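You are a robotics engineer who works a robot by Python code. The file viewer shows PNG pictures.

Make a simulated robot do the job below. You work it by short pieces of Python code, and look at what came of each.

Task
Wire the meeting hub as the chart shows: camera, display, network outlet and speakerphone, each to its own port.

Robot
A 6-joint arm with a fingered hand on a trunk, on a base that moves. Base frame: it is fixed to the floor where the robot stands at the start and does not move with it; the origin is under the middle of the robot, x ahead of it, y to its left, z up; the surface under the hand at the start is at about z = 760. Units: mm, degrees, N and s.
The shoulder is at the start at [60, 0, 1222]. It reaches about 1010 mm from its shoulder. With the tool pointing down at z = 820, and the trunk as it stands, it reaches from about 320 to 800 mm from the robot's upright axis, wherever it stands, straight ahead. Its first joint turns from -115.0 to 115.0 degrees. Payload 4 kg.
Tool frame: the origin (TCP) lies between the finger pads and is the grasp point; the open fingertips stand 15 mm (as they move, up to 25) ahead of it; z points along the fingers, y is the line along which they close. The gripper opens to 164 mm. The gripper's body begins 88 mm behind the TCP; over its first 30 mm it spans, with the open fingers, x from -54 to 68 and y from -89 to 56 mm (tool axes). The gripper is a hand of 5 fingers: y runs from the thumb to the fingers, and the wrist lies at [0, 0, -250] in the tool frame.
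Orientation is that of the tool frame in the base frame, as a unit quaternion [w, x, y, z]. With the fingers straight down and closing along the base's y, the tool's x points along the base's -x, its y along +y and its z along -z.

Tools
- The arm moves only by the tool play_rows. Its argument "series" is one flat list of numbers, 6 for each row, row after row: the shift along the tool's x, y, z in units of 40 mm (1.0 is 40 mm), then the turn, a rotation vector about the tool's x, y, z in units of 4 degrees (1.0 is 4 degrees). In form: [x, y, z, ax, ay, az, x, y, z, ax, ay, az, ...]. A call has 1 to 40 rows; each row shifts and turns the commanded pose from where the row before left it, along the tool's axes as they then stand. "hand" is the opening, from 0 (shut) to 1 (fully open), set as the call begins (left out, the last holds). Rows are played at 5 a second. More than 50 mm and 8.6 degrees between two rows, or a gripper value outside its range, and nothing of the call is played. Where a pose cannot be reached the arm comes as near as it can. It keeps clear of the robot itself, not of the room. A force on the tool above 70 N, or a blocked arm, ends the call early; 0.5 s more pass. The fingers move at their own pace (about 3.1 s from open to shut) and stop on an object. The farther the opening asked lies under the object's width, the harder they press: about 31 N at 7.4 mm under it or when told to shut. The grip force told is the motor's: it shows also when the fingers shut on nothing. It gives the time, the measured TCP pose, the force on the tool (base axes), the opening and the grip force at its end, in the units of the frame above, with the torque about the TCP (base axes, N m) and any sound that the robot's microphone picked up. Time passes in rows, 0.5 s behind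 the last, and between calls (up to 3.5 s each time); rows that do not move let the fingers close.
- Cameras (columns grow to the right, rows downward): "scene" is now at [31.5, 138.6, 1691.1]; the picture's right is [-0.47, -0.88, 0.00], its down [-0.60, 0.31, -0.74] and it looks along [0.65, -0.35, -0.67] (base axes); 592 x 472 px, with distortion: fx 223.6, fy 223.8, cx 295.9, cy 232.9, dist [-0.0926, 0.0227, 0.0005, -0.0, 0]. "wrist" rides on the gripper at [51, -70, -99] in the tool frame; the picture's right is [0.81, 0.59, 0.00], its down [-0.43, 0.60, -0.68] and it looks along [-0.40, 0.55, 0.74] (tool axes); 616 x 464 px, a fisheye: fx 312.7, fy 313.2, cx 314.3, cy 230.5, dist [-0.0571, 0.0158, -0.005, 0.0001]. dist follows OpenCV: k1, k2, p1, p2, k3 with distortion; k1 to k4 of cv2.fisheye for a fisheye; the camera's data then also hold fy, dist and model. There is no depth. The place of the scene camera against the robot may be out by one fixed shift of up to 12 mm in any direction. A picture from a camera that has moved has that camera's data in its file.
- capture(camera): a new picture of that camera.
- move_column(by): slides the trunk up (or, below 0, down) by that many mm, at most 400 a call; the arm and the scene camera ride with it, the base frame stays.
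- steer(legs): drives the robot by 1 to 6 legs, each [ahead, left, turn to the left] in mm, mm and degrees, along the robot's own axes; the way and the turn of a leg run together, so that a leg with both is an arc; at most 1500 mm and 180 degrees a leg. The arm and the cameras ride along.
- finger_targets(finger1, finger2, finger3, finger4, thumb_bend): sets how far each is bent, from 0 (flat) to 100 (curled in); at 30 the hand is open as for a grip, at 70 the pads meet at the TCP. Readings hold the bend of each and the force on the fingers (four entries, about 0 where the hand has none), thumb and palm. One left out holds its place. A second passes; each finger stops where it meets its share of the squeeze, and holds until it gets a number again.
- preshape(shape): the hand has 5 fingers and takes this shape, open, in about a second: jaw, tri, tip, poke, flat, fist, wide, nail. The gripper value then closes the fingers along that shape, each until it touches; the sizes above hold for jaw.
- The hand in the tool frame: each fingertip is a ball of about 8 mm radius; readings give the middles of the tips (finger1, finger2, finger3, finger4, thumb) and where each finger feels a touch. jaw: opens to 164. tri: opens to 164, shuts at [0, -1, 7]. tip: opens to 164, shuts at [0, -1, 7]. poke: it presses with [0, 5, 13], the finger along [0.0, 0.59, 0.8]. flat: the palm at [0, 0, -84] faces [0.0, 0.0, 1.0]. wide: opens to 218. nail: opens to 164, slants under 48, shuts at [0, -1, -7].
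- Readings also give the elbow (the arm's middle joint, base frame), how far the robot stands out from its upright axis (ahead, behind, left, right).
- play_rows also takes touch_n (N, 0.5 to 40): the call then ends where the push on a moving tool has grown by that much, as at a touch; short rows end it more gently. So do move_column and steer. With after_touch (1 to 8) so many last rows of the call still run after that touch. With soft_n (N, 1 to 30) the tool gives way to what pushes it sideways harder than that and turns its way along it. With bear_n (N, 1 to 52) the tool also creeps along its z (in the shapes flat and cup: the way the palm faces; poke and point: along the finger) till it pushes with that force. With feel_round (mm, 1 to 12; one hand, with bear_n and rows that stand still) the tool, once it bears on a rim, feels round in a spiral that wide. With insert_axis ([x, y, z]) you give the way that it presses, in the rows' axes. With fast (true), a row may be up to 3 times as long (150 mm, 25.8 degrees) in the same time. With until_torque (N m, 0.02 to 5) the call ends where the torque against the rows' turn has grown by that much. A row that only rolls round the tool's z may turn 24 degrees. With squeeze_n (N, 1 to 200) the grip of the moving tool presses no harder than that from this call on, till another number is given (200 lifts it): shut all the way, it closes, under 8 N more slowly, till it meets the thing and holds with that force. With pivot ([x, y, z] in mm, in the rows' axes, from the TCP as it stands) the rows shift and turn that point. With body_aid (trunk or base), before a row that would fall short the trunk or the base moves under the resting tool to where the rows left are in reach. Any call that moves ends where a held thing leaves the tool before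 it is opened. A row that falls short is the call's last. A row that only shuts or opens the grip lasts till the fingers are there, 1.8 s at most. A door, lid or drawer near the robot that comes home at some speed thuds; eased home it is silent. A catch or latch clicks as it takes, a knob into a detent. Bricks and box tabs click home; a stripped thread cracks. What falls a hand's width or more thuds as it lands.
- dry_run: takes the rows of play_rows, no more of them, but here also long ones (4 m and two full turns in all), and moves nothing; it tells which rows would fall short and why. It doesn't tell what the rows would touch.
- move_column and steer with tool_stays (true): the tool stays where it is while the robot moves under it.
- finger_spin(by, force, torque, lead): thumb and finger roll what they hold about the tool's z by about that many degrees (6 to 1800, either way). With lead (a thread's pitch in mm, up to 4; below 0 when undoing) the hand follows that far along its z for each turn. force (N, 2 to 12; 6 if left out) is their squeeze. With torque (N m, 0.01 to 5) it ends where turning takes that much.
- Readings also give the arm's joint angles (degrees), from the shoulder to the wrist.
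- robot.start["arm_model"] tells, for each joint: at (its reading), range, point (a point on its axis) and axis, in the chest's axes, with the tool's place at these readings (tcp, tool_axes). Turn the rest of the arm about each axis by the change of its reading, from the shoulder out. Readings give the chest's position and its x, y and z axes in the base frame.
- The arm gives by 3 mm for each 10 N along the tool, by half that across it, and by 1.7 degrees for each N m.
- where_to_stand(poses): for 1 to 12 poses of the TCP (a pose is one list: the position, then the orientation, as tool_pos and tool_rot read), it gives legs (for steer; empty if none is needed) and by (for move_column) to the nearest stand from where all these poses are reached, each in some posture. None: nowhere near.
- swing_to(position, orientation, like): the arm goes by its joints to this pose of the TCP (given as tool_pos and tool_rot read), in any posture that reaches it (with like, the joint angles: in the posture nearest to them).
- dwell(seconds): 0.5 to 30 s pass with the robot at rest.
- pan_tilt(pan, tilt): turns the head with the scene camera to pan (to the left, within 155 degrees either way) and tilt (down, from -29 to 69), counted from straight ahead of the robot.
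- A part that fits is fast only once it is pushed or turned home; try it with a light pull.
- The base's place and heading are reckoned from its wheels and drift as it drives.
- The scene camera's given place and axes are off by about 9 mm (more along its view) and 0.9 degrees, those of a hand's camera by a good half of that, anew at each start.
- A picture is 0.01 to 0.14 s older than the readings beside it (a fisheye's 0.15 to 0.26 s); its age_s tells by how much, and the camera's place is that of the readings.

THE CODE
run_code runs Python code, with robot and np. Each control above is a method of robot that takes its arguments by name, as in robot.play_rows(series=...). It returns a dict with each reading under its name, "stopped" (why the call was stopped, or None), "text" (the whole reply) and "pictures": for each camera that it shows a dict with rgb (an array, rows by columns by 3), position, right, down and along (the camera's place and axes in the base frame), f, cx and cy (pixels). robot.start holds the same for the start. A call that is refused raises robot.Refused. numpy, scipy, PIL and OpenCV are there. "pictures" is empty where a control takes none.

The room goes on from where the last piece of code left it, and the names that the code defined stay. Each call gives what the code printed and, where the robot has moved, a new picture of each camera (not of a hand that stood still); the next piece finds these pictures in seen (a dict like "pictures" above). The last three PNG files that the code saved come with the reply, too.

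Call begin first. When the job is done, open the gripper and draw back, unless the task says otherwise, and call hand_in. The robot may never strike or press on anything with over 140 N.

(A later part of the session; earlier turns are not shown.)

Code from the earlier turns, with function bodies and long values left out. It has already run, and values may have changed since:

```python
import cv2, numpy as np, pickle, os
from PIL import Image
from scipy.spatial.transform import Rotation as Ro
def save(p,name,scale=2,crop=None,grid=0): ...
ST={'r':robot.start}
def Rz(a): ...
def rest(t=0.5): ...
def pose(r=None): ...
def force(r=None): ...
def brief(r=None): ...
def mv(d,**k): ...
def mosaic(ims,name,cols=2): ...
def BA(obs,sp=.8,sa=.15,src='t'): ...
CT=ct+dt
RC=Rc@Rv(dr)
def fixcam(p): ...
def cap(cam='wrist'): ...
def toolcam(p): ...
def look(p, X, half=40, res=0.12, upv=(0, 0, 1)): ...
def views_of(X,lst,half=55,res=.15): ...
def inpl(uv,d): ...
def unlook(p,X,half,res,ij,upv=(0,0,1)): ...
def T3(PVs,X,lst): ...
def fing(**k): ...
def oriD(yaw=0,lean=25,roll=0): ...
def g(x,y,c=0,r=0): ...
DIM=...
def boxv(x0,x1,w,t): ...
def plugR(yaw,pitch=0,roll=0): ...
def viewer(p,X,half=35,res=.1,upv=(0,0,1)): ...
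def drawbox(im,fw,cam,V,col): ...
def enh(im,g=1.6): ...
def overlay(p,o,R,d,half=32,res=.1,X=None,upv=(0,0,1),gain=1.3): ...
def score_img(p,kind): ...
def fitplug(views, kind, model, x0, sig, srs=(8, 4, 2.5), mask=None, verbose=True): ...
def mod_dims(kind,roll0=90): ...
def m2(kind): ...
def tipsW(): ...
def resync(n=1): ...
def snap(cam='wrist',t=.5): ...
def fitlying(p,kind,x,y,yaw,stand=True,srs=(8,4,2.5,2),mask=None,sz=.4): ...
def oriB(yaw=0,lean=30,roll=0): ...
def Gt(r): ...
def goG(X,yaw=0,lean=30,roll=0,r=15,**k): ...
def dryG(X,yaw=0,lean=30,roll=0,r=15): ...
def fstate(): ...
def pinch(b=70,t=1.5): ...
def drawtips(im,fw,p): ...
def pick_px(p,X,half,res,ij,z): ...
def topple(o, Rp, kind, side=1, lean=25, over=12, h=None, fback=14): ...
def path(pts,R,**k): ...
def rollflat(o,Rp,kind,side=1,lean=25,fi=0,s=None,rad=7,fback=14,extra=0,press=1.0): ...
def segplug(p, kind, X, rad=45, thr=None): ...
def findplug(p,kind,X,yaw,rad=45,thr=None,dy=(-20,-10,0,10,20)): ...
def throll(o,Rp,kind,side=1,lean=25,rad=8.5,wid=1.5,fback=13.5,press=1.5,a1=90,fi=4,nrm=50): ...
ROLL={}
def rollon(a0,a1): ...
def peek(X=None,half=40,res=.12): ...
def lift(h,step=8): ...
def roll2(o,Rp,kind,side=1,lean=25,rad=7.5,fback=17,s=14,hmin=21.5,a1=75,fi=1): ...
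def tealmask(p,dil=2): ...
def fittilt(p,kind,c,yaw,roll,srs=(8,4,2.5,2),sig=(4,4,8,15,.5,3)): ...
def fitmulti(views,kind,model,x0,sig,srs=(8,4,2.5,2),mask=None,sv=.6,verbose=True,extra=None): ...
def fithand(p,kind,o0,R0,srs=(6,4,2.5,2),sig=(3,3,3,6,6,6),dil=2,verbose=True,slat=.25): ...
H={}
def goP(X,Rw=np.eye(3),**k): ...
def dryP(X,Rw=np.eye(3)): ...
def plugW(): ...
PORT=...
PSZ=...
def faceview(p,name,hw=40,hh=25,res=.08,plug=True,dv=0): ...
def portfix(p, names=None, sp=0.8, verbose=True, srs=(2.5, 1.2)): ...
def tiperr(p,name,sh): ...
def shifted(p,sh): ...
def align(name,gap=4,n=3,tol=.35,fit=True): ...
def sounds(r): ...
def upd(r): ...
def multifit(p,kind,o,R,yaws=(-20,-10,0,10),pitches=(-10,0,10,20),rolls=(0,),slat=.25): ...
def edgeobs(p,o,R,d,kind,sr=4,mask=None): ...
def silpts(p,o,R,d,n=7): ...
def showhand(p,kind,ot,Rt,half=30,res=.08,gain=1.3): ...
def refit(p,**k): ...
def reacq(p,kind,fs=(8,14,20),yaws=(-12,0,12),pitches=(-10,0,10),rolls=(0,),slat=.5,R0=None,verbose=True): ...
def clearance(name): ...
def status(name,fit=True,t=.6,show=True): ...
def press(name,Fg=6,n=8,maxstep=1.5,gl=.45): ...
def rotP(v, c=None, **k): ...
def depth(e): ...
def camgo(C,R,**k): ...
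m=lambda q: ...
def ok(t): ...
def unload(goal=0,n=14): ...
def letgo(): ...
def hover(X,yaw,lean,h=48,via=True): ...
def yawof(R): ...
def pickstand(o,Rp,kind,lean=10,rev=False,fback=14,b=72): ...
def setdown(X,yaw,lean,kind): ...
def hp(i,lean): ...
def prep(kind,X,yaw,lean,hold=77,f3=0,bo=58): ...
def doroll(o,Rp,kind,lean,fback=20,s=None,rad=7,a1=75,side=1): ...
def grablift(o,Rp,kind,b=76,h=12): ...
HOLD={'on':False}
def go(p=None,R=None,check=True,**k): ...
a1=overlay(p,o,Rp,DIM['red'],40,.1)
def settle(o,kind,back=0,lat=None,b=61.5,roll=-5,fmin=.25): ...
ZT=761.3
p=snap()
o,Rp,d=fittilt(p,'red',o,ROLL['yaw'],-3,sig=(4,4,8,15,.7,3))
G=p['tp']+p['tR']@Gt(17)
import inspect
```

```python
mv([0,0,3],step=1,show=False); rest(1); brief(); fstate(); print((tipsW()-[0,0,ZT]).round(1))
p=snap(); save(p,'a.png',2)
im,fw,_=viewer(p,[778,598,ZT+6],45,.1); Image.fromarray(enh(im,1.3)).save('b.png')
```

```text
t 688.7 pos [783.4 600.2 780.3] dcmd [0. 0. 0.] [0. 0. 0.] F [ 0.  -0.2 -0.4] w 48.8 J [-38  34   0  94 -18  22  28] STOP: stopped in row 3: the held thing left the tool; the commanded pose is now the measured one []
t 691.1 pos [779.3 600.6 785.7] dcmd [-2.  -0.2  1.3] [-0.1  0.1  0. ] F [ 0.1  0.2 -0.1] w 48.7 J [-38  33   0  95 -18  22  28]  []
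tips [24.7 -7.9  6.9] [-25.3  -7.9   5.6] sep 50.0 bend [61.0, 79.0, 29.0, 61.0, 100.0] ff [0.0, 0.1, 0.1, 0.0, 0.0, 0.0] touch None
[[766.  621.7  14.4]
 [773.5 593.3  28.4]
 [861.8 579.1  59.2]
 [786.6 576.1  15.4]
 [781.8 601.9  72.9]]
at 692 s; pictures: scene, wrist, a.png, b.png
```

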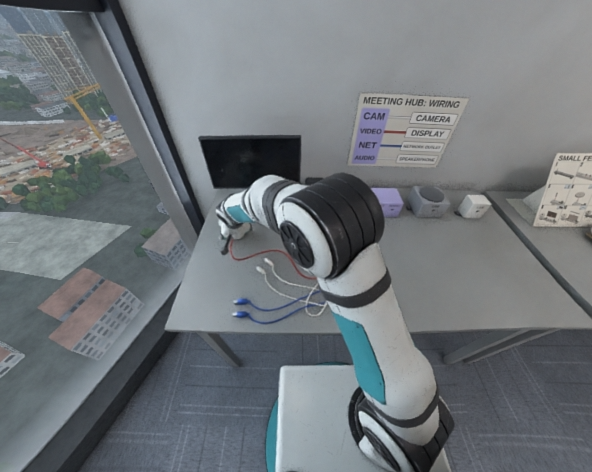

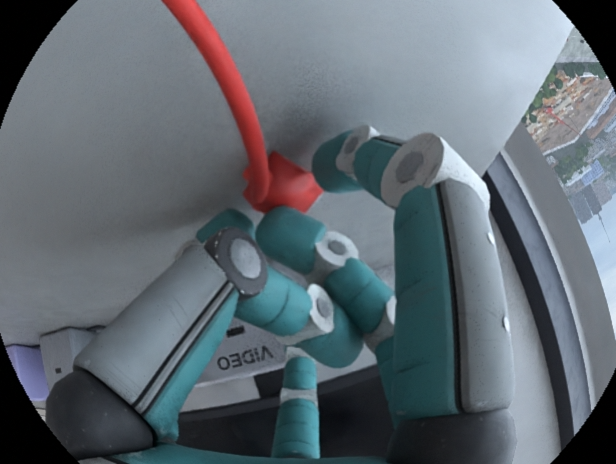

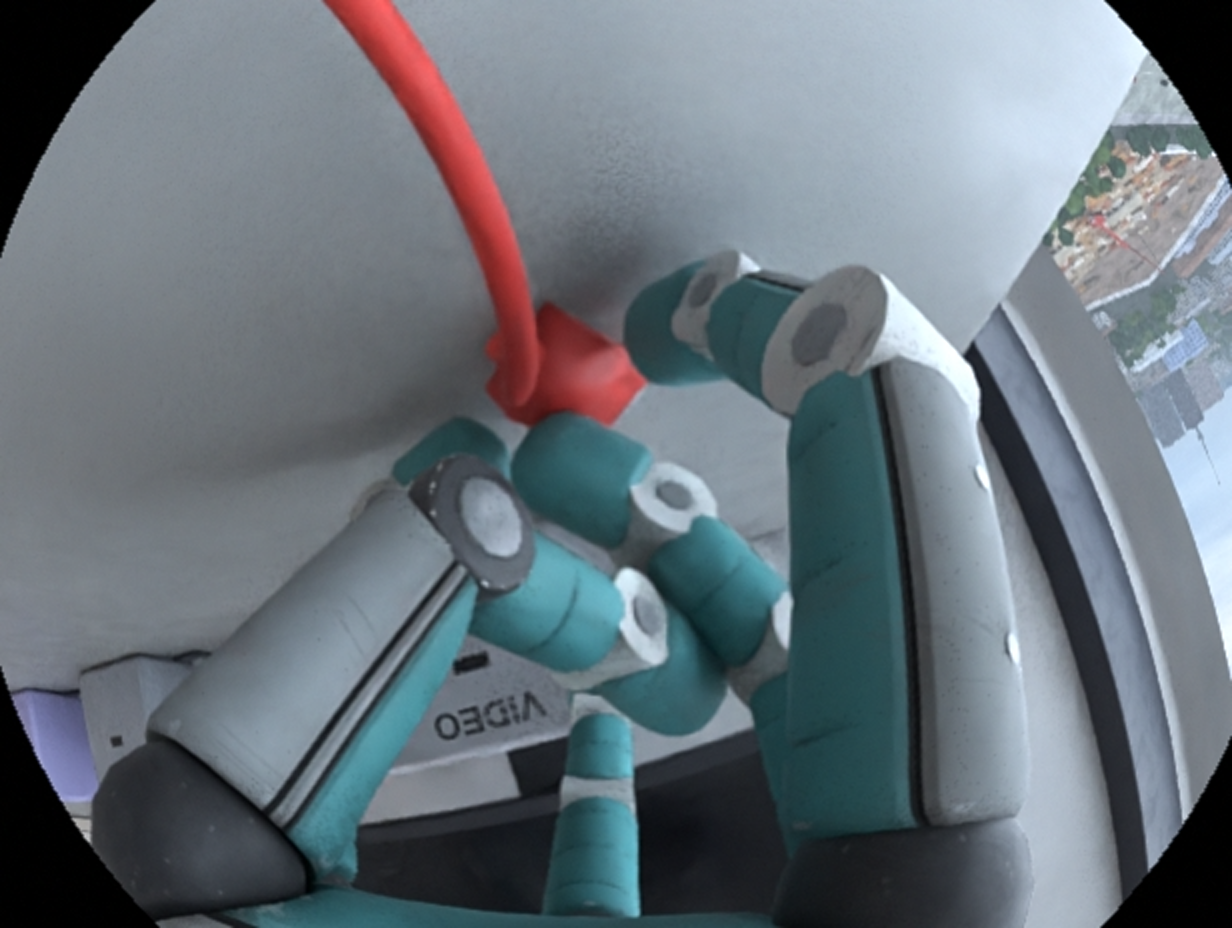

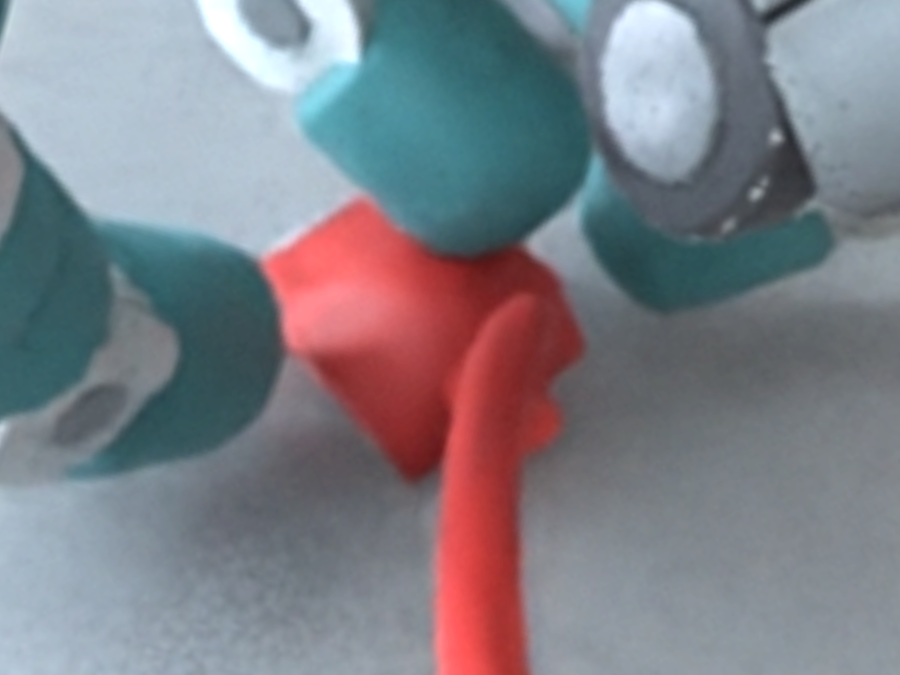

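```python
print(np.array(ST['r']['fingertips']))
ims=[]
for r0 in (-25,-40,-55):
    o,Rp,d=fittilt(p,'red',[790,604],24,r0,sig=(5,5,10,15,.5,4))
    ob=edgeobs(p,o,Rp,d,'red',1.0,tealmask(p,2)); print(len(ob))
    ims.append(overlay(p,o,Rp,d,32,.1))
mosaic(ims,'a.png',2)
```

```text
[[ 24.7  -7.9   6.9]
 [ -4.1  -5.   -7.8]
 [-54.3  74.2   4.7]
 [-25.3  -7.9   5.6]
 [  0.3  27.8 -39.8]]
front [790. 608.] yaw,roll,table,pitch [ 25.1 -22.5 761.7  -0.3]
35
front [781.5 606.9] yaw,roll,table,pitch [ 28.7 -48.4 761.4   6. ]
22
front [785.7 606.2] yaw,roll,table,pitch [ 24.9 -55.5 760.6   0. ]
25
at 692 s; pictures: a.png
```

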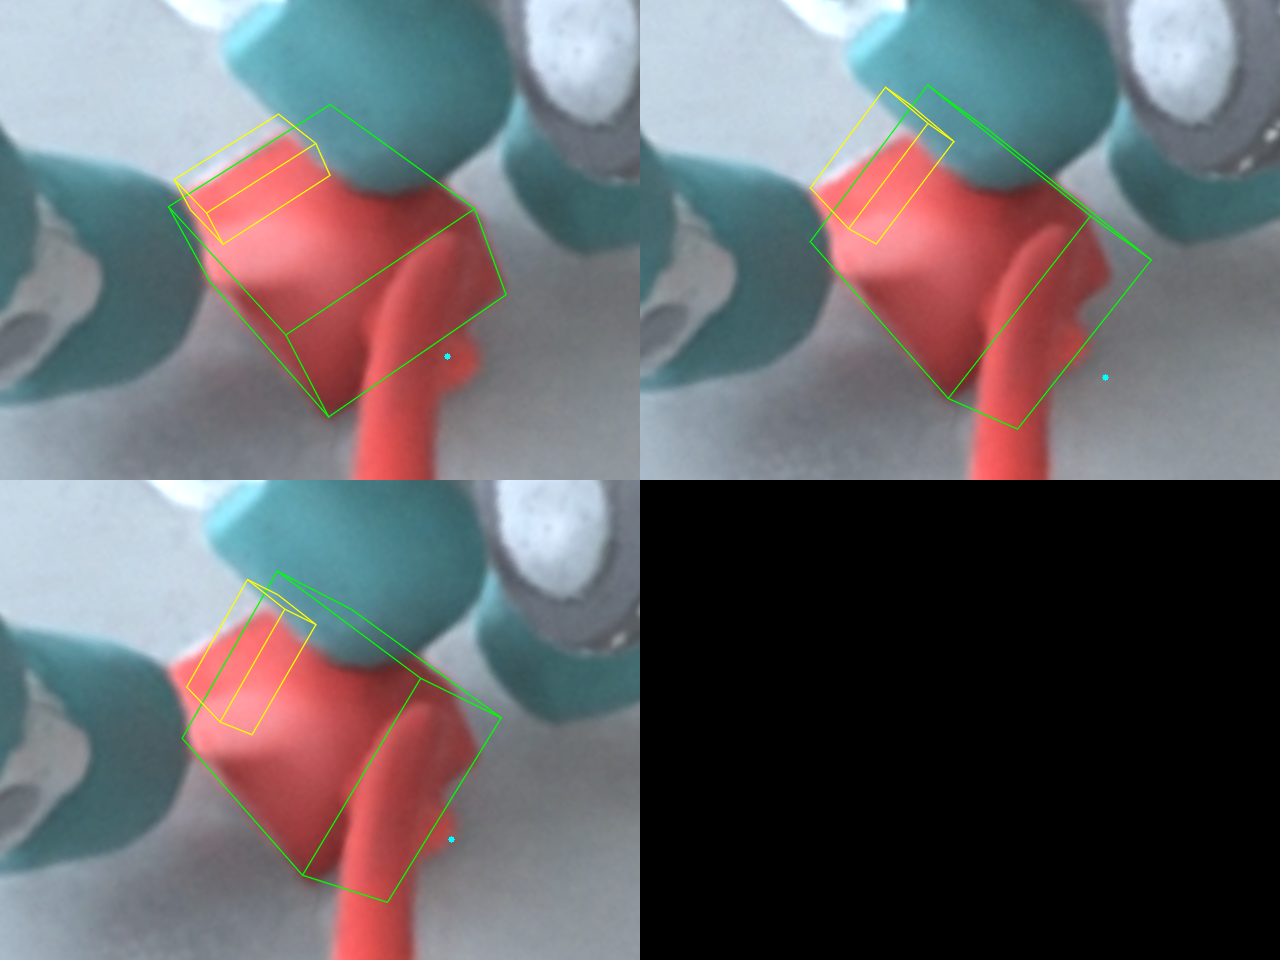

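```python
HOLD['on']=False
mv([0,0,-4.2],step=.7,show=False); rest(.7); fstate(); print((tipsW()[:,2]-ZT).round(1),force().round(1))
fing(finger2=77); rest(1); fstate(); print((tipsW()[:,2]-ZT).round(1),force().round(1))
p=snap()
ims=[]
for r0 in (0,-12):
    o,Rp,d=fittilt(p,'red',[790,605],25,r0,sig=(5,5,10,15,.7,4))
    ob=edgeobs(p,o,Rp,d,'red',1.0,tealmask(p,2)); print(len(ob))
    G=p['tp']+p['tR']@Gt(17); print('front rel. grasp centre',((o-G)@Rz(25)).round(1))
    ims.append(overlay(p,o,Rp,d,32,.1))
mosaic(ims,'a.png',2)
```

```text
tips [24.7 -7.9  6.9] [-25.3  -7.9   5.6] sep 50.0 bend [61.0, 79.0, 29.0, 61.0, 100.0] ff [0.0, 0.0, 0.0, 0.0, 0.0, 0.0] touch None
[ 9.7 23.7 54.5 10.7 68.2] [-0.1  0.  -0.1]
tips [24.7 -7.9  6.9] [-25.3  -7.9   5.6] sep 50.0 bend [61.0, 77.0, 29.0, 61.0, 98.0] ff [0.0, 0.0, 0.1, 0.1, 0.0, 0.0] touch None
[ 9.4 19.9 54.2 10.4 67.9] [-0.2 -0.3  0. ]
front [791.1 605.3] yaw,roll,table,pitch [ 24.3  -4.  761.1  -0.7]
34
front rel. grasp centre [13.9 -1.  -4.8]
front [791.1 605.4] yaw,roll,table,pitch [ 24.4  -4.  761.1  -0.7]
34
front rel. grasp centre [13.9 -1.  -4.8]
at 696 s; pictures: scene, wrist, a.png
```

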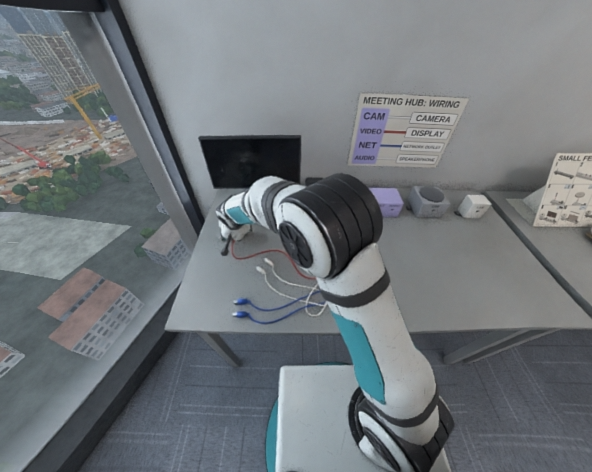

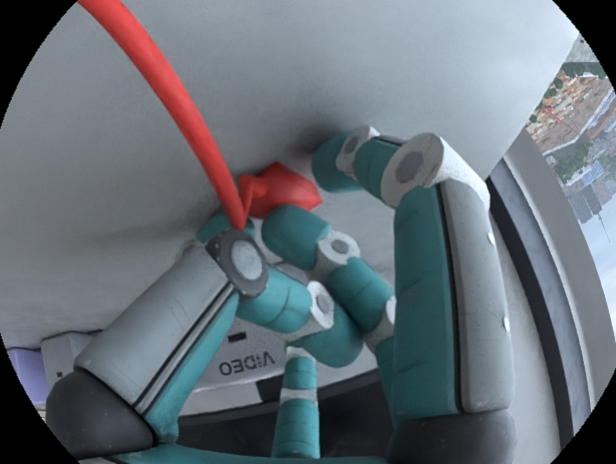

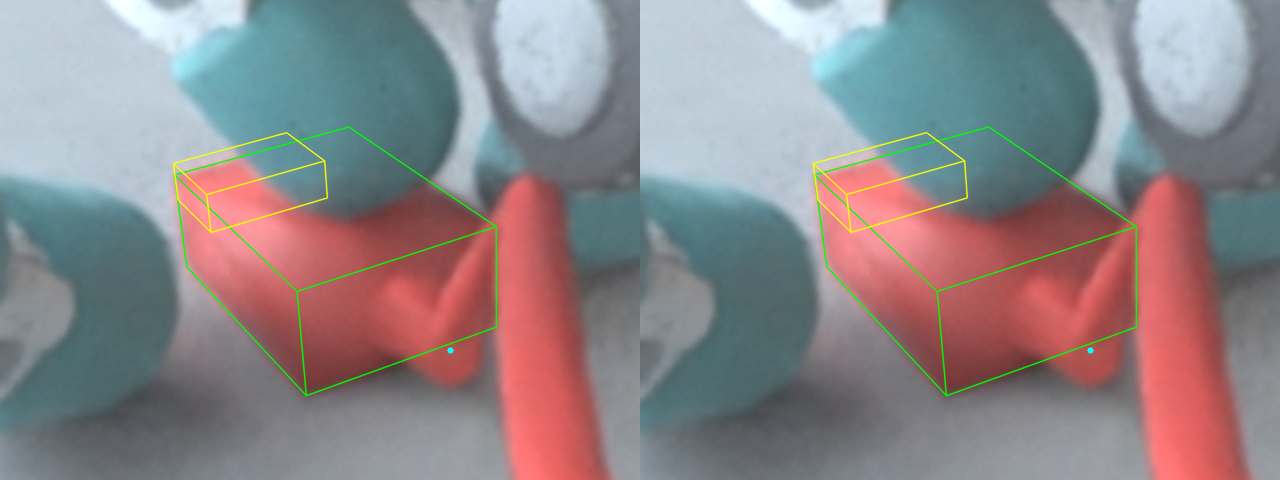

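```python
mv(Rz(25)@[0,-.8,-.9],step=.5,show=False); rest(.7); fstate(); print((tipsW()[:,2]-ZT).round(1),force().round(1))
pp,R=pose(); H.update(kind='red',o=R.T@(o-pp),R=R.T@Rp)
pinch(70,1.5); print((tipsW()[:,2]-ZT).round(1),force().round(1))
p1=cap(); im1=refit(p1,srs=(4,2.5,2))
Image.fromarray(im1).save('a.png')
```

```text
tips [24.7 -7.9  6.9] [-25.3  -7.9   5.6] sep 50.0 bend [61.0, 77.0, 29.0, 61.0, 99.0] ff [0.0, 0.2, 0.0, 0.0, 0.0, 0.1] touch None
[ 8.1 18.6 52.9  9.1 66.6] [-0.  -0.1  0.2]
tips [16.2 -5.  12.1] [-17.3  -4.2  12. ] sep 33.5 bend [64.0, 77.0, 29.0, 63.0, 98.0] ff [6.7, 0.0, 0.1, 7.3, 0.0, 0.0] touch [[9.6, -3.8, 12.3], None, None, [-11.2, -4.4, 12.3], None]
[ 8.5 21.9 56.2  8.9 69.9] [-1.8 -0.7  5.2]
n [[19]] med px 0.07 x [ 3.87 -0.38 -3.57  4.03  0.33 -0.62] sd [0.91 0.55 0.38 1.94 0.68 1.37]
 tips in plug frame [-14.47  16.45   2.62] [-13.07 -17.02   3.09] world yaw,pitch(down+),roll [23.7   0.86  0.15] front [795.28 606.99 766.97]
at 701 s; pictures: scene, wrist, a.png
```

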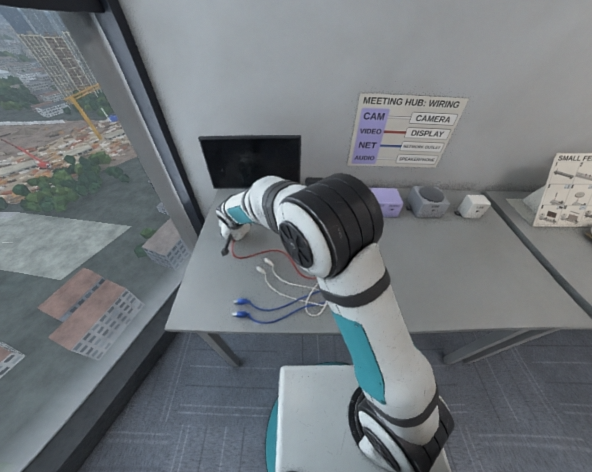

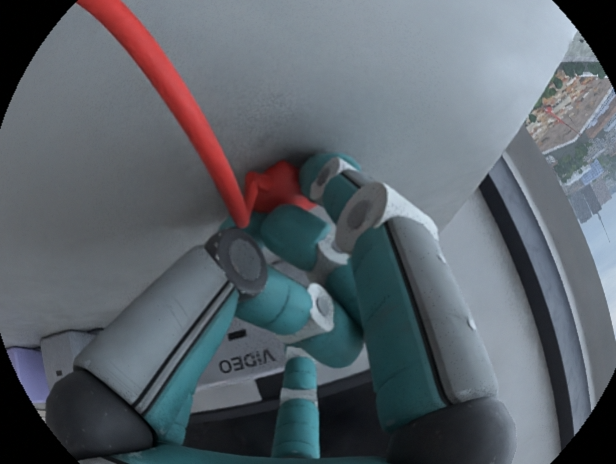

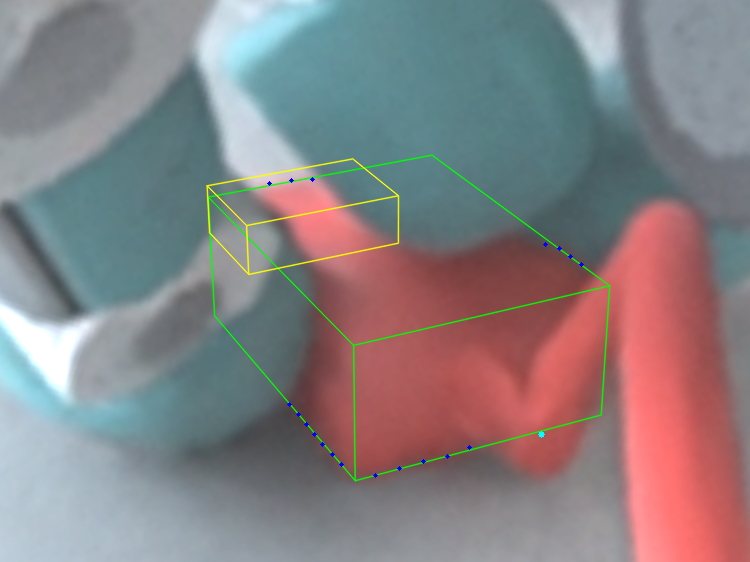

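```python
mv([0,0,6],step=1,show=False); rest(.5); fstate()
mv([0,0,10],step=2,show=False); rest(.5); fstate()
p1=snap(); im1=refit(p1,srs=(4,2.5,2))
fing(finger2=88); rest(1.5); p2=snap(); fstate(); im2=refit(p2,srs=(4,2.5,2))
mosaic([im1,im2],'a.png')
```

```text
tips [16.  -5.1 12.7] [-16.7  -4.8  11.6] sep 32.7 bend [63.0, 77.0, 29.0, 63.0, 98.0] ff [5.8, 0.0, 0.0, 5.9, 0.0, 0.1] touch [[9.7, -6.1, 12.3], None, None, [-10.8, -4.9, 12.8], None]
tips [16.  -5.1 12.7] [-16.7  -4.8  11.6] sep 32.7 bend [63.0, 77.0, 29.0, 63.0, 99.0] ff [5.8, 0.1, 0.0, 5.9, 0.1, 0.0] touch [[10.5, -5.5, 12.3], None, None, [-11.2, -5.0, 11.8], None]
n [[24]] med px 0.17 x [-2.13  0.96 -1.88  2.32  3.01  1.85] sd [0.77 0.38 0.36 1.24 0.58 0.76]
 tips in plug frame [-11.77  15.82   2.68] [-12.49 -16.81   5.04] world yaw,pitch(down+),roll [25.68  3.85  2.53] front [792.98 604.46 777.42]
tips [16.  -5.1 12.7] [-16.7  -4.8  11.6] sep 32.7 bend [63.0, 86.0, 29.0, 63.0, 100.0] ff [5.8, 0.0, 0.0, 5.9, 0.1, 0.0] touch [[10.3, -6.1, 11.8], None, None, [-11.4, -4.6, 12.2], None]
n [[32]] med px 0.15 x [ 0.27 -0.32  0.1  -2.14 -0.47 -0.65] sd [0.64 0.34 0.3  1.03 0.41 0.53]
 tips in plug frame [-12.2   15.9    3.28] [-12.53 -16.8    4.43] world yaw,pitch(down+),roll [25.02  3.4   0.35] front [793.37 604.29 777.49]
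at 708 s; pictures: scene, wrist, a.png
```

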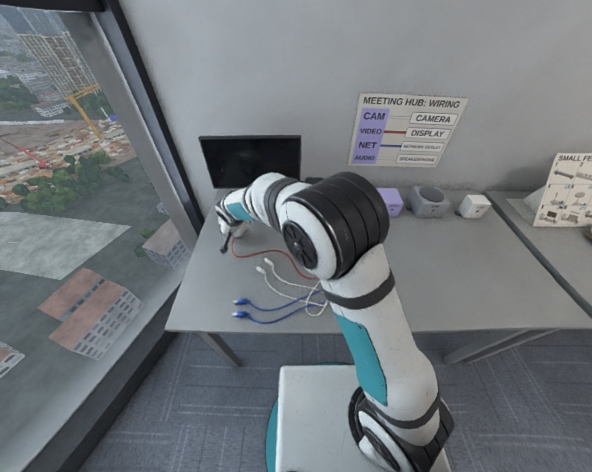

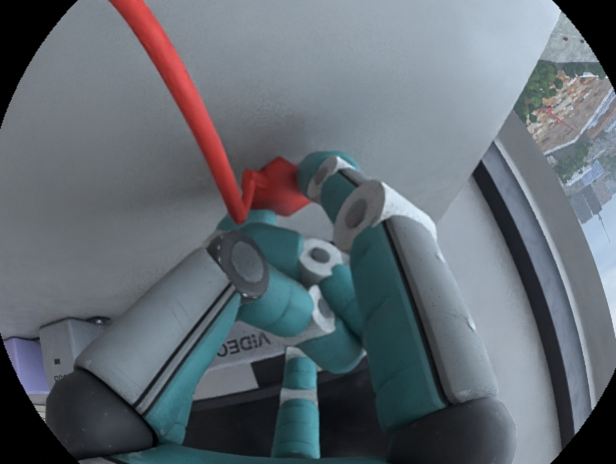

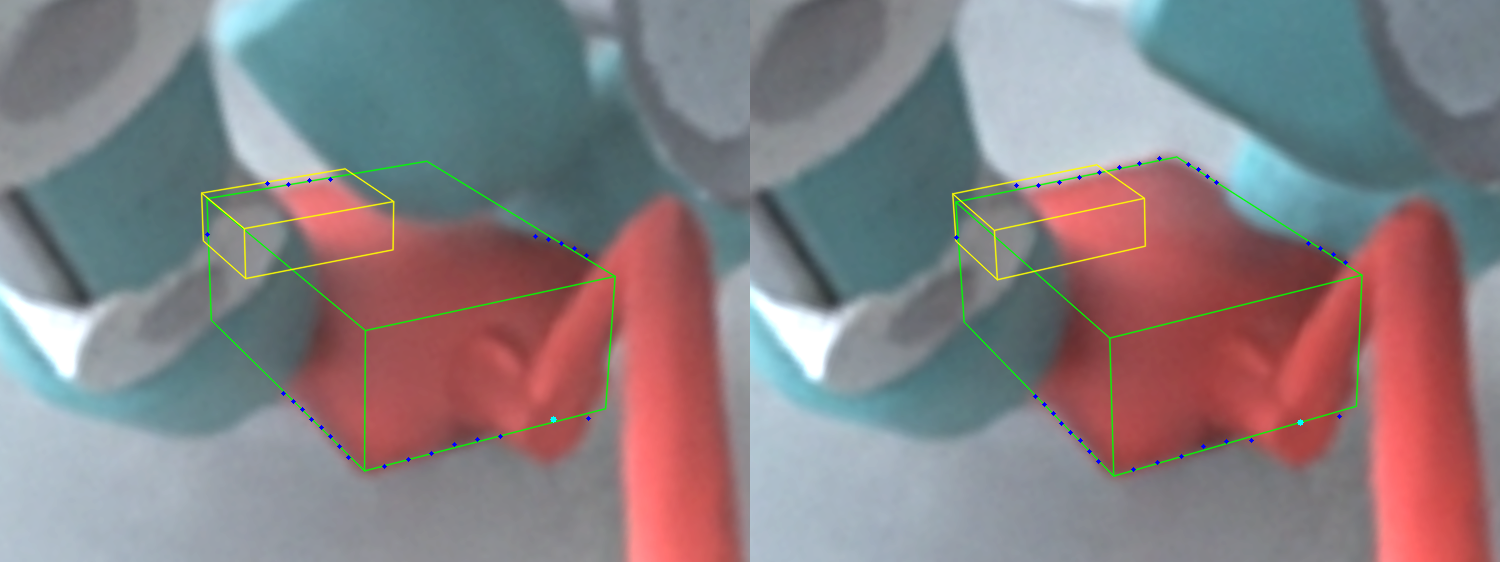

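```python
clearance('display')
HOLD['on']=True
o_,R_=plugW()
goP(o_+[0,0,27],R_,step=4,show=False)
print(dryP([822,527.5,805]), dryP([882,527.5,805]))
goP([815,527.5,805],step=6,astep=2); 
pA=snap(); fstate(); im1=refit(pA,srs=(4,2.5,2))
sh=portfix(pA,names=['display'],sp=3,srs=(4,2.5,1.2))
Image.fromarray(faceview(shifted(pA,sh),'display',hw=70,hh=45,res=.12)).save('a.png')
```

```text
seated tips rel. port
 [[-12.  16.   3.]
 [-36.  -8.  27.]
 [ 48. -54.  56.]
 [-13. -17.   4.]
 [-16.   0.  66.]] 
 tool z [ 0.58 -0.   -0.82] cam [-117.   53.   56.]
every row is in reach
 every row is in reach

t 713.0 pos [800.8 528.2 823. ] dcmd [1.1 0.8 1.4] [ 0.1 -0.2 -0. ] F [-0.6  0.4  0.2] w 50.2 J [-38  29   0  97 -42  32  69]  []
tips [16.  -5.1 12.7] [-16.7  -4.8  11.6] sep 32.7 bend [63.0, 86.0, 29.0, 63.0, 100.0] ff [5.8, 0.0, 0.0, 5.8, 0.1, 0.0] touch [[9.4, -5.7, 12.1], None, None, [-11.6, -5.0, 12.2], None]
n [[28]] med px 0.09 x [ 1.03 -0.07 -0.58 -2.5   0.54  0.49] sd [0.73 0.38 0.36 1.2  0.49 0.54]
 tips in plug frame [-13.13  15.9    4.43] [-13.75 -16.82   4.14] world yaw,pitch(down+),roll [ 0.48  0.35 -2.41] front [816.73 528.38 805.44]
port shift [0.23 0.89 0.03] sd [2.8  0.73 0.85] {('display', 'h'): 1, ('display', 'v'): 1} med 0.0
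tip end centre rel. port [-56.2    0.07   0.35]
at 713 s; pictures: scene, wrist, a.png
```

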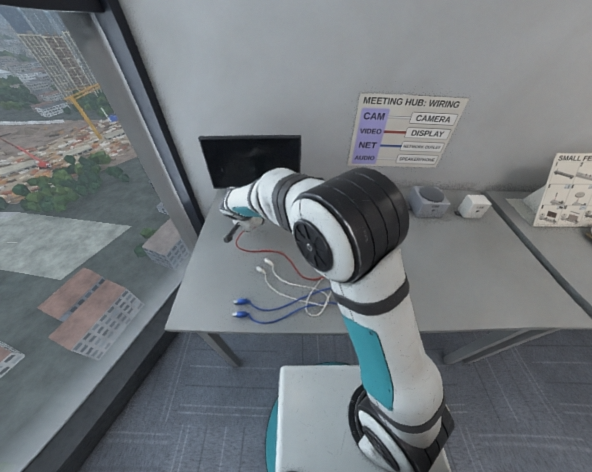

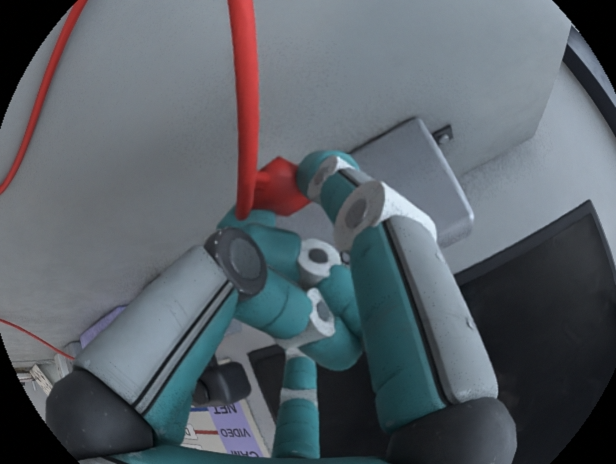

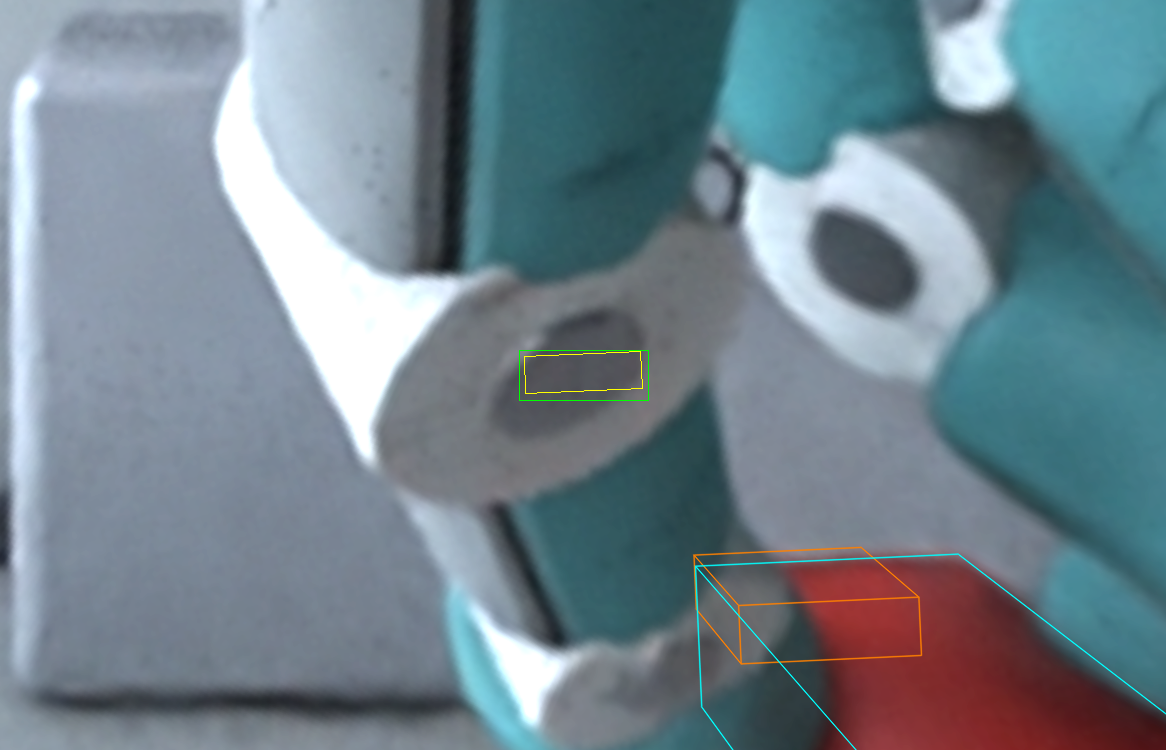

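```python
VS=[];ims=[]
for X in ([815,465,805],[835,490,800],[825,553,812],[845,543,805]):
    goP(X,step=8,astep=2,show=False); p=snap(); VS.append(p)
    ims.append(faceview(p,'display',hw=30,hh=20,res=.1,plug=False))
fstate()
mosaic(ims,'a.png',2)
```

```text
tips [16.  -5.1 12.7] [-16.7  -4.8  11.6] sep 32.7 bend [63.0, 86.0, 29.0, 63.0, 99.0] ff [5.8, 0.1, 0.1, 5.9, 0.0, 0.0] touch [[9.9, -5.6, 13.3], None, None, [-11.4, -5.2, 11.4], None]
at 722 s; pictures: scene, wrist, a.png
```

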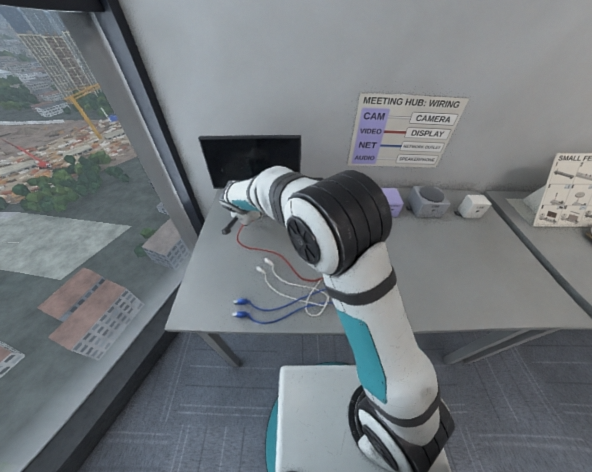

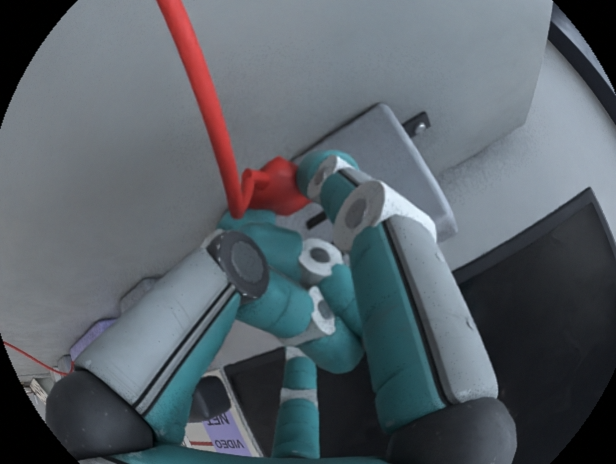

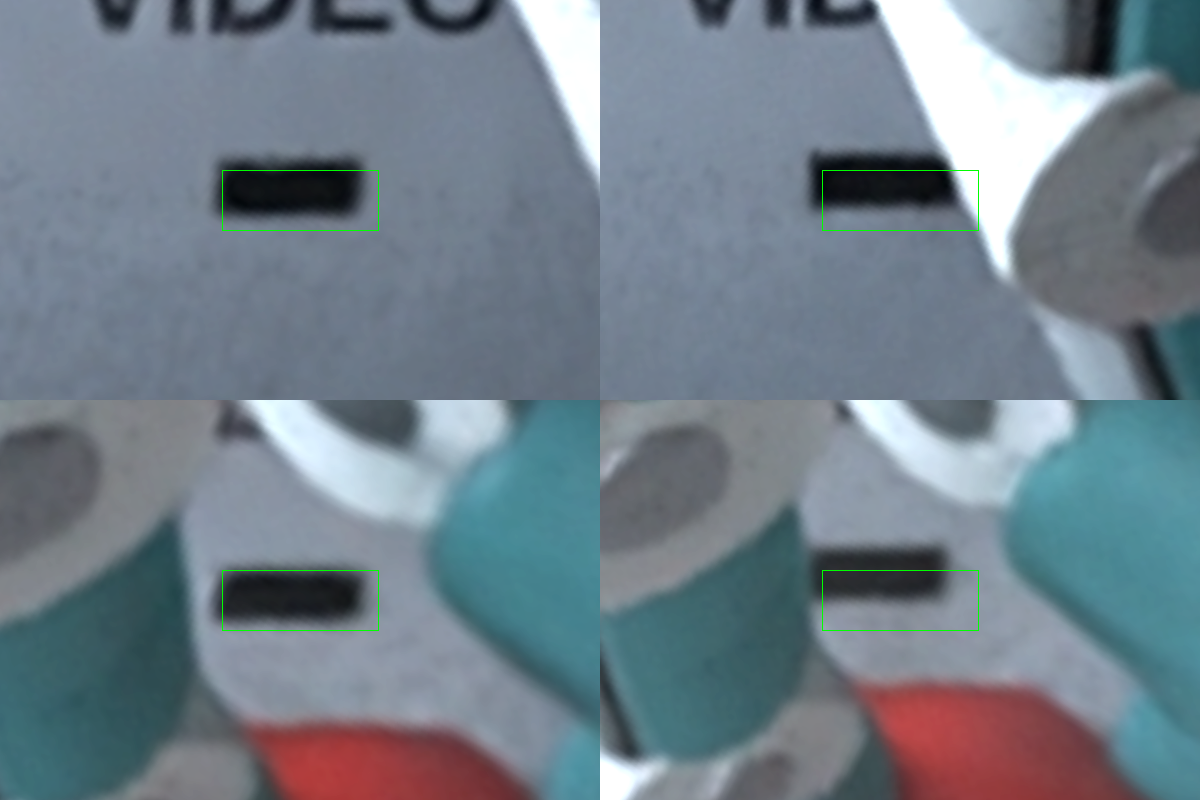

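```python
PORT['display']=np.array([883.4,528.8,806.]); PSZ['display']=(14.8,5.4)
goP(PORT['display']+[-9.3-13,5,-4],step=4,astep=1,show=False)
p=snap(); im1=refit(p,srs=(2.5,2),sig=(1,1,1,2,2,2)); sh=portfix(p,names=['display'],sp=1.5,srs=(3.5,2,1.2)); e,R=tiperr(p,'display',sh); print(e.round(2),Ro.from_matrix(R).as_euler('ZYX',degrees=True).round(1))
Image.fromarray(faceview(shifted(p,sh),'display',hw=35,hh=28,res=.07)).save('a.png'); brief(); print((tipsW()).round(0))
```

```text
n [[26]] med px 0.11 x [-0.17 -0.1  -0.   -0.02 -0.59  0.01] sd [0.56 0.3  0.28 1.   0.5  0.55]
 tips in plug frame [-12.91  15.99   4.57] [-13.54 -16.72   4.28] world yaw,pitch(down+),roll [ 0.18 -0.15  0.05] front [860.29 534.47 800.93]
port shift [0.98 0.82 1.01] sd [1.24 0.57 0.46] {('display', 'h'): 11, ('display', 'v'): 3} med 0.05
[-14.79   4.88  -6.06] [ 0.2 -0.2  0.1]
tip end centre rel. port [-14.79   4.88  -6.06]
t 724.2 pos [844.1 533.9 818.1] dcmd [0. 0. 0.] [0. 0. 0.] F [ 0.3 -0.   0.2] w 50.5 J [-35  34   0  89 -36  31  63]  []
[[847. 550. 805.]
 [823. 525. 828.]
 [907. 478. 855.]
 [847. 518. 805.]
 [843. 532. 869.]]
at 724 s; pictures: scene, wrist, a.png
```

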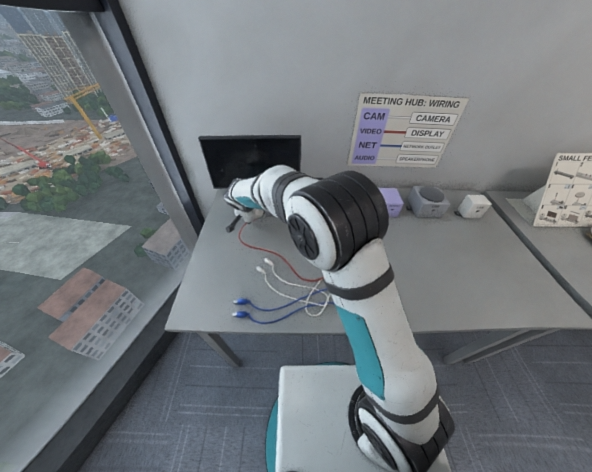

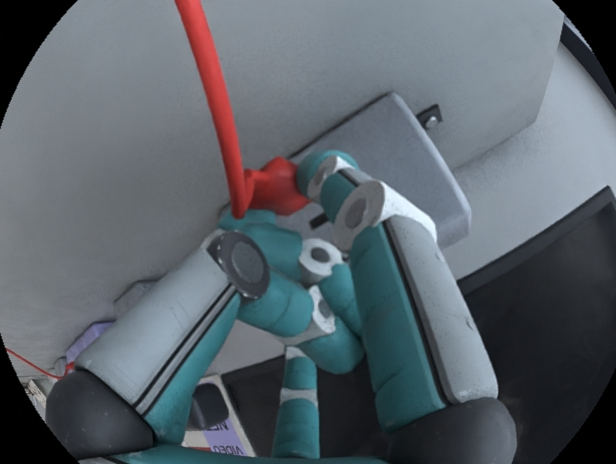

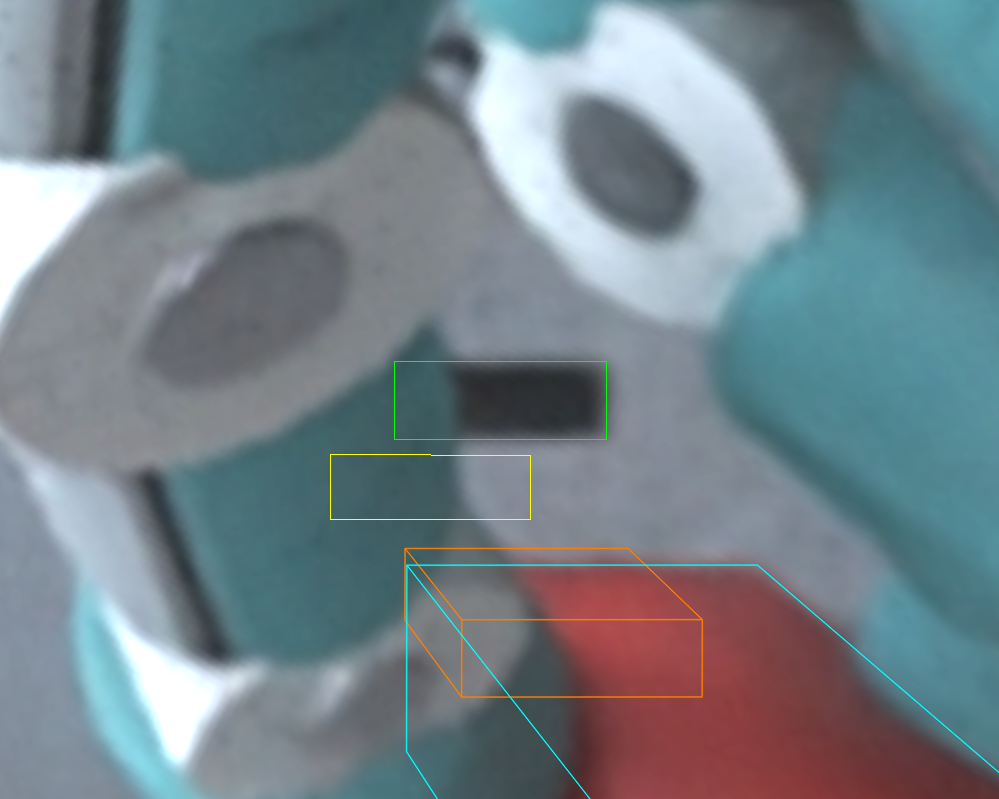

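```python
fing(finger3=37); rest(1); fstate(); clearance('display')
p=snap(); refit(p,srs=(2.5,2),sig=(1,1,1,2,2,2),verbose=False); sh=portfix(p,names=['display'],sp=.8,srs=(3.5,2,1.2)); e,R=tiperr(p,'display',sh); print(e.round(2))
mv(np.array([-4.5,.5,.6])-e,step=2,show=False); rest()
p=cap(); refit(p,srs=(2.5,2),sig=(1,1,1,2,2,2)); sh=portfix(p,names=['display'],sp=.8,srs=(2,1.2)); brief()
Image.fromarray(faceview(shifted(p,sh),'display',hw=25,hh=20,res=.05)).save('a.png')
```

```text
tips [15.3 -5.7 11.7] [-16.7  -4.8  11.6] sep 32.0 bend [63.0, 86.0, 36.0, 63.0, 100.0] ff [5.8, 0.0, 0.6, 5.8, 0.1, 0.0] touch [[10.2, -6.4, 12.8], None, [-45.4, 60.3, 11.6], [-11.3, -5.2, 12.2], None]
seated tips rel. port
 [[-14.  15.   5.]
 [-38.  -9.  26.]
 [ 40. -48.  47.]
 [-14. -17.   4.]
 [-17.  -2.  69.]] 
 tool z [ 0.57  0.03 -0.82] cam [-118.   52.   59.]
port shift [0.82 0.84 0.95] sd [0.69 0.33 0.26] {('display', 'h'): 11, ('display', 'v'): 3} med 0.1
[-14.53   4.73  -5.74]
n [[27]] med px 0.14 x [ 0.05  0.08  0.12  0.34 -0.41  0.29] sd [0.56 0.31 0.28 0.96 0.51 0.56]
 tips in plug frame [-13.94  15.43   4.84] [-13.72 -16.58   4.63] world yaw,pitch(down+),roll [ 0.54 -0.87  0.91] front [869.79 529.22 808.32]
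port shift [0.62 0.04 1.42] sd [0.68 0.37 0.31] {('display', 'h'): 4, ('display', 'v'): 1} med 0.03
t 728.7 pos [853.5 528.6 825.4] dcmd [-0.7 -0.9  0.8] [-0.1  0.1 -0. ] F [ 0.1  0.1 -0.1] w 50.8 J [-34  34   0  88 -34  31  60]  []
tip end centre rel. port [-4.93  0.47  1.04]
at 729 s; pictures: scene, wrist, a.png
```

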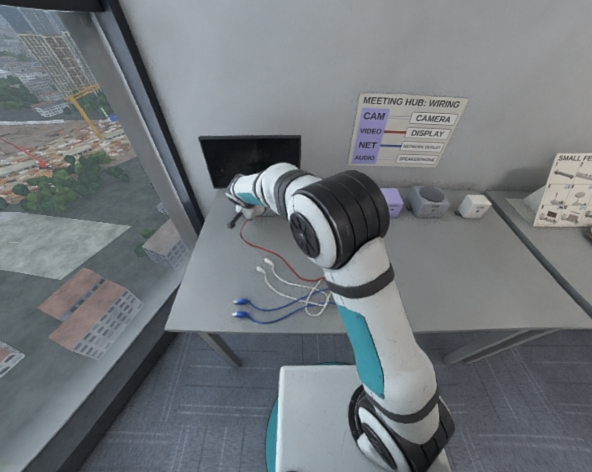

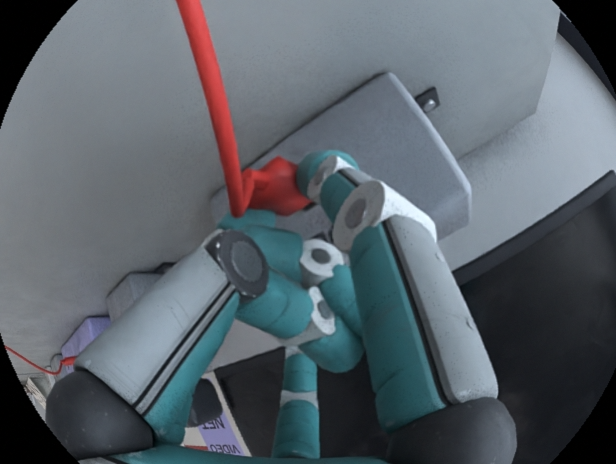

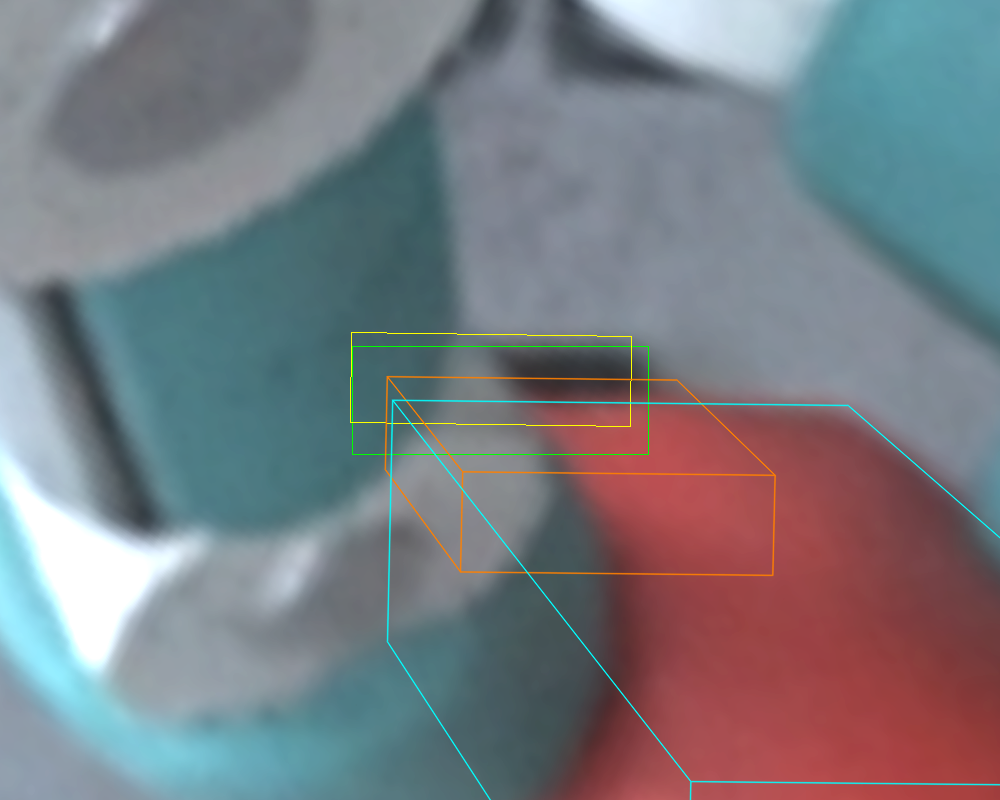

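```python
fstate()
def feed(n,step=1.,fmax=5,dv=(0,0),t=.5):
    tot=0
    for i in range(n):
        mv([step,dv[0],dv[1]],step=1,show=False); r=rest(t); F=force(); tot+=step; tp=np.array(r['fingertips'])
        print(f' {tot:.1f} F',F.round(1),'ff',r['finger forces'][:4],'mid',((tp[0]+tp[3])/2).round(1),'sep',np.linalg.norm(tp[0]-tp[3]).round(1))
        if -F[0]>fmax or max(abs(F[1:]))>4: break
    return tot
SH=sh.copy()
feed(11,fmax=4)
p=cap(); im=refit(p,srs=(4,2.5,2),sig=(2,1,1,3,3,3)); e,R=tiperr(p,'display',SH); print(e)
Image.fromarray(faceview(shifted(p,SH),'display',hw=35,hh=28,res=.07)).save('a.png')
```

```text
tips [15.3 -5.7 11.7] [-16.7  -4.8  11.6] sep 32.0 bend [63.0, 86.0, 36.0, 63.0, 100.0] ff [5.7, 0.1, 0.0, 5.9, 0.0, 0.0] touch [[10.1, -5.5, 13.6], None, None, [-10.8, -5.2, 12.3], None]
 1.0 F [ 0.   0.2 -0.1] ff [5.6, 0.0, 0.0, 5.8] mid [-0.7 -5.2 11.6] sep 32.0
 2.0 F [-0.1 -0.  -0.1] ff [5.8, 0.0, 0.1, 5.9] mid [-0.7 -5.2 11.6] sep 32.0
 3.0 F [ 0.3 -0.2 -0.1] ff [5.8, 0.0, 0.1, 6.0] mid [-0.7 -5.2 11.6] sep 32.0
 4.0 F [ 0.5 -0.1 -0.3] ff [5.8, 0.0, 0.1, 5.9] mid [-0.7 -5.2 11.6] sep 32.0
 5.0 F [ 0.  -0.5  0.1] ff [5.7, 0.0, 0.0, 5.8] mid [-0.7 -5.2 11.6] sep 32.0
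 6.0 F [-0.7  0.1  0.2] ff [6.0, 0.0, 0.0, 5.9] mid [-0.7 -5.2 11.6] sep 32.0
 7.0 F [-1.3  0.5  0. ] ff [6.2, 0.0, 0.1, 6.1] mid [-1.5 -6.2 12. ] sep 31.3
 8.0 F [-1.6  0.   0.2] ff [6.3, 0.0, 0.1, 6.1] mid [-1.5 -6.2 12. ] sep 31.3
 9.0 F [-2.2  0.3  0.4] ff [6.5, 0.1, 0.0, 6.3] mid [-1.  -6.3 12. ] sep 32.2
 10.0 F [-3.2  0.1  1.1] ff [6.6, 0.0, 0.1, 6.6] mid [-1.  -6.3 12. ] sep 32.2
 11.0 F [-3.1  0.2  0.4] ff [6.6, 0.0, 0.0, 6.6] mid [-1.  -6.3 12. ] sep 32.2
n [[27]] med px 0.08 x [-1.65  0.03 -0.66 -0.27 -0.26  1.05] sd [0.64 0.35 0.33 1.06 0.56 0.56]
 tips in plug frame [-12.59  15.44   4.73] [-13.1  -16.76   4.4 ] world yaw,pitch(down+),roll [ 1.4  -1.06  0.59] front [877.17 528.67 806.01]
[ 2.45  0.06 -1.23]
tip end centre rel. port [ 2.45  0.06 -1.23]
at 740 s; pictures: scene, wrist, a.png
```

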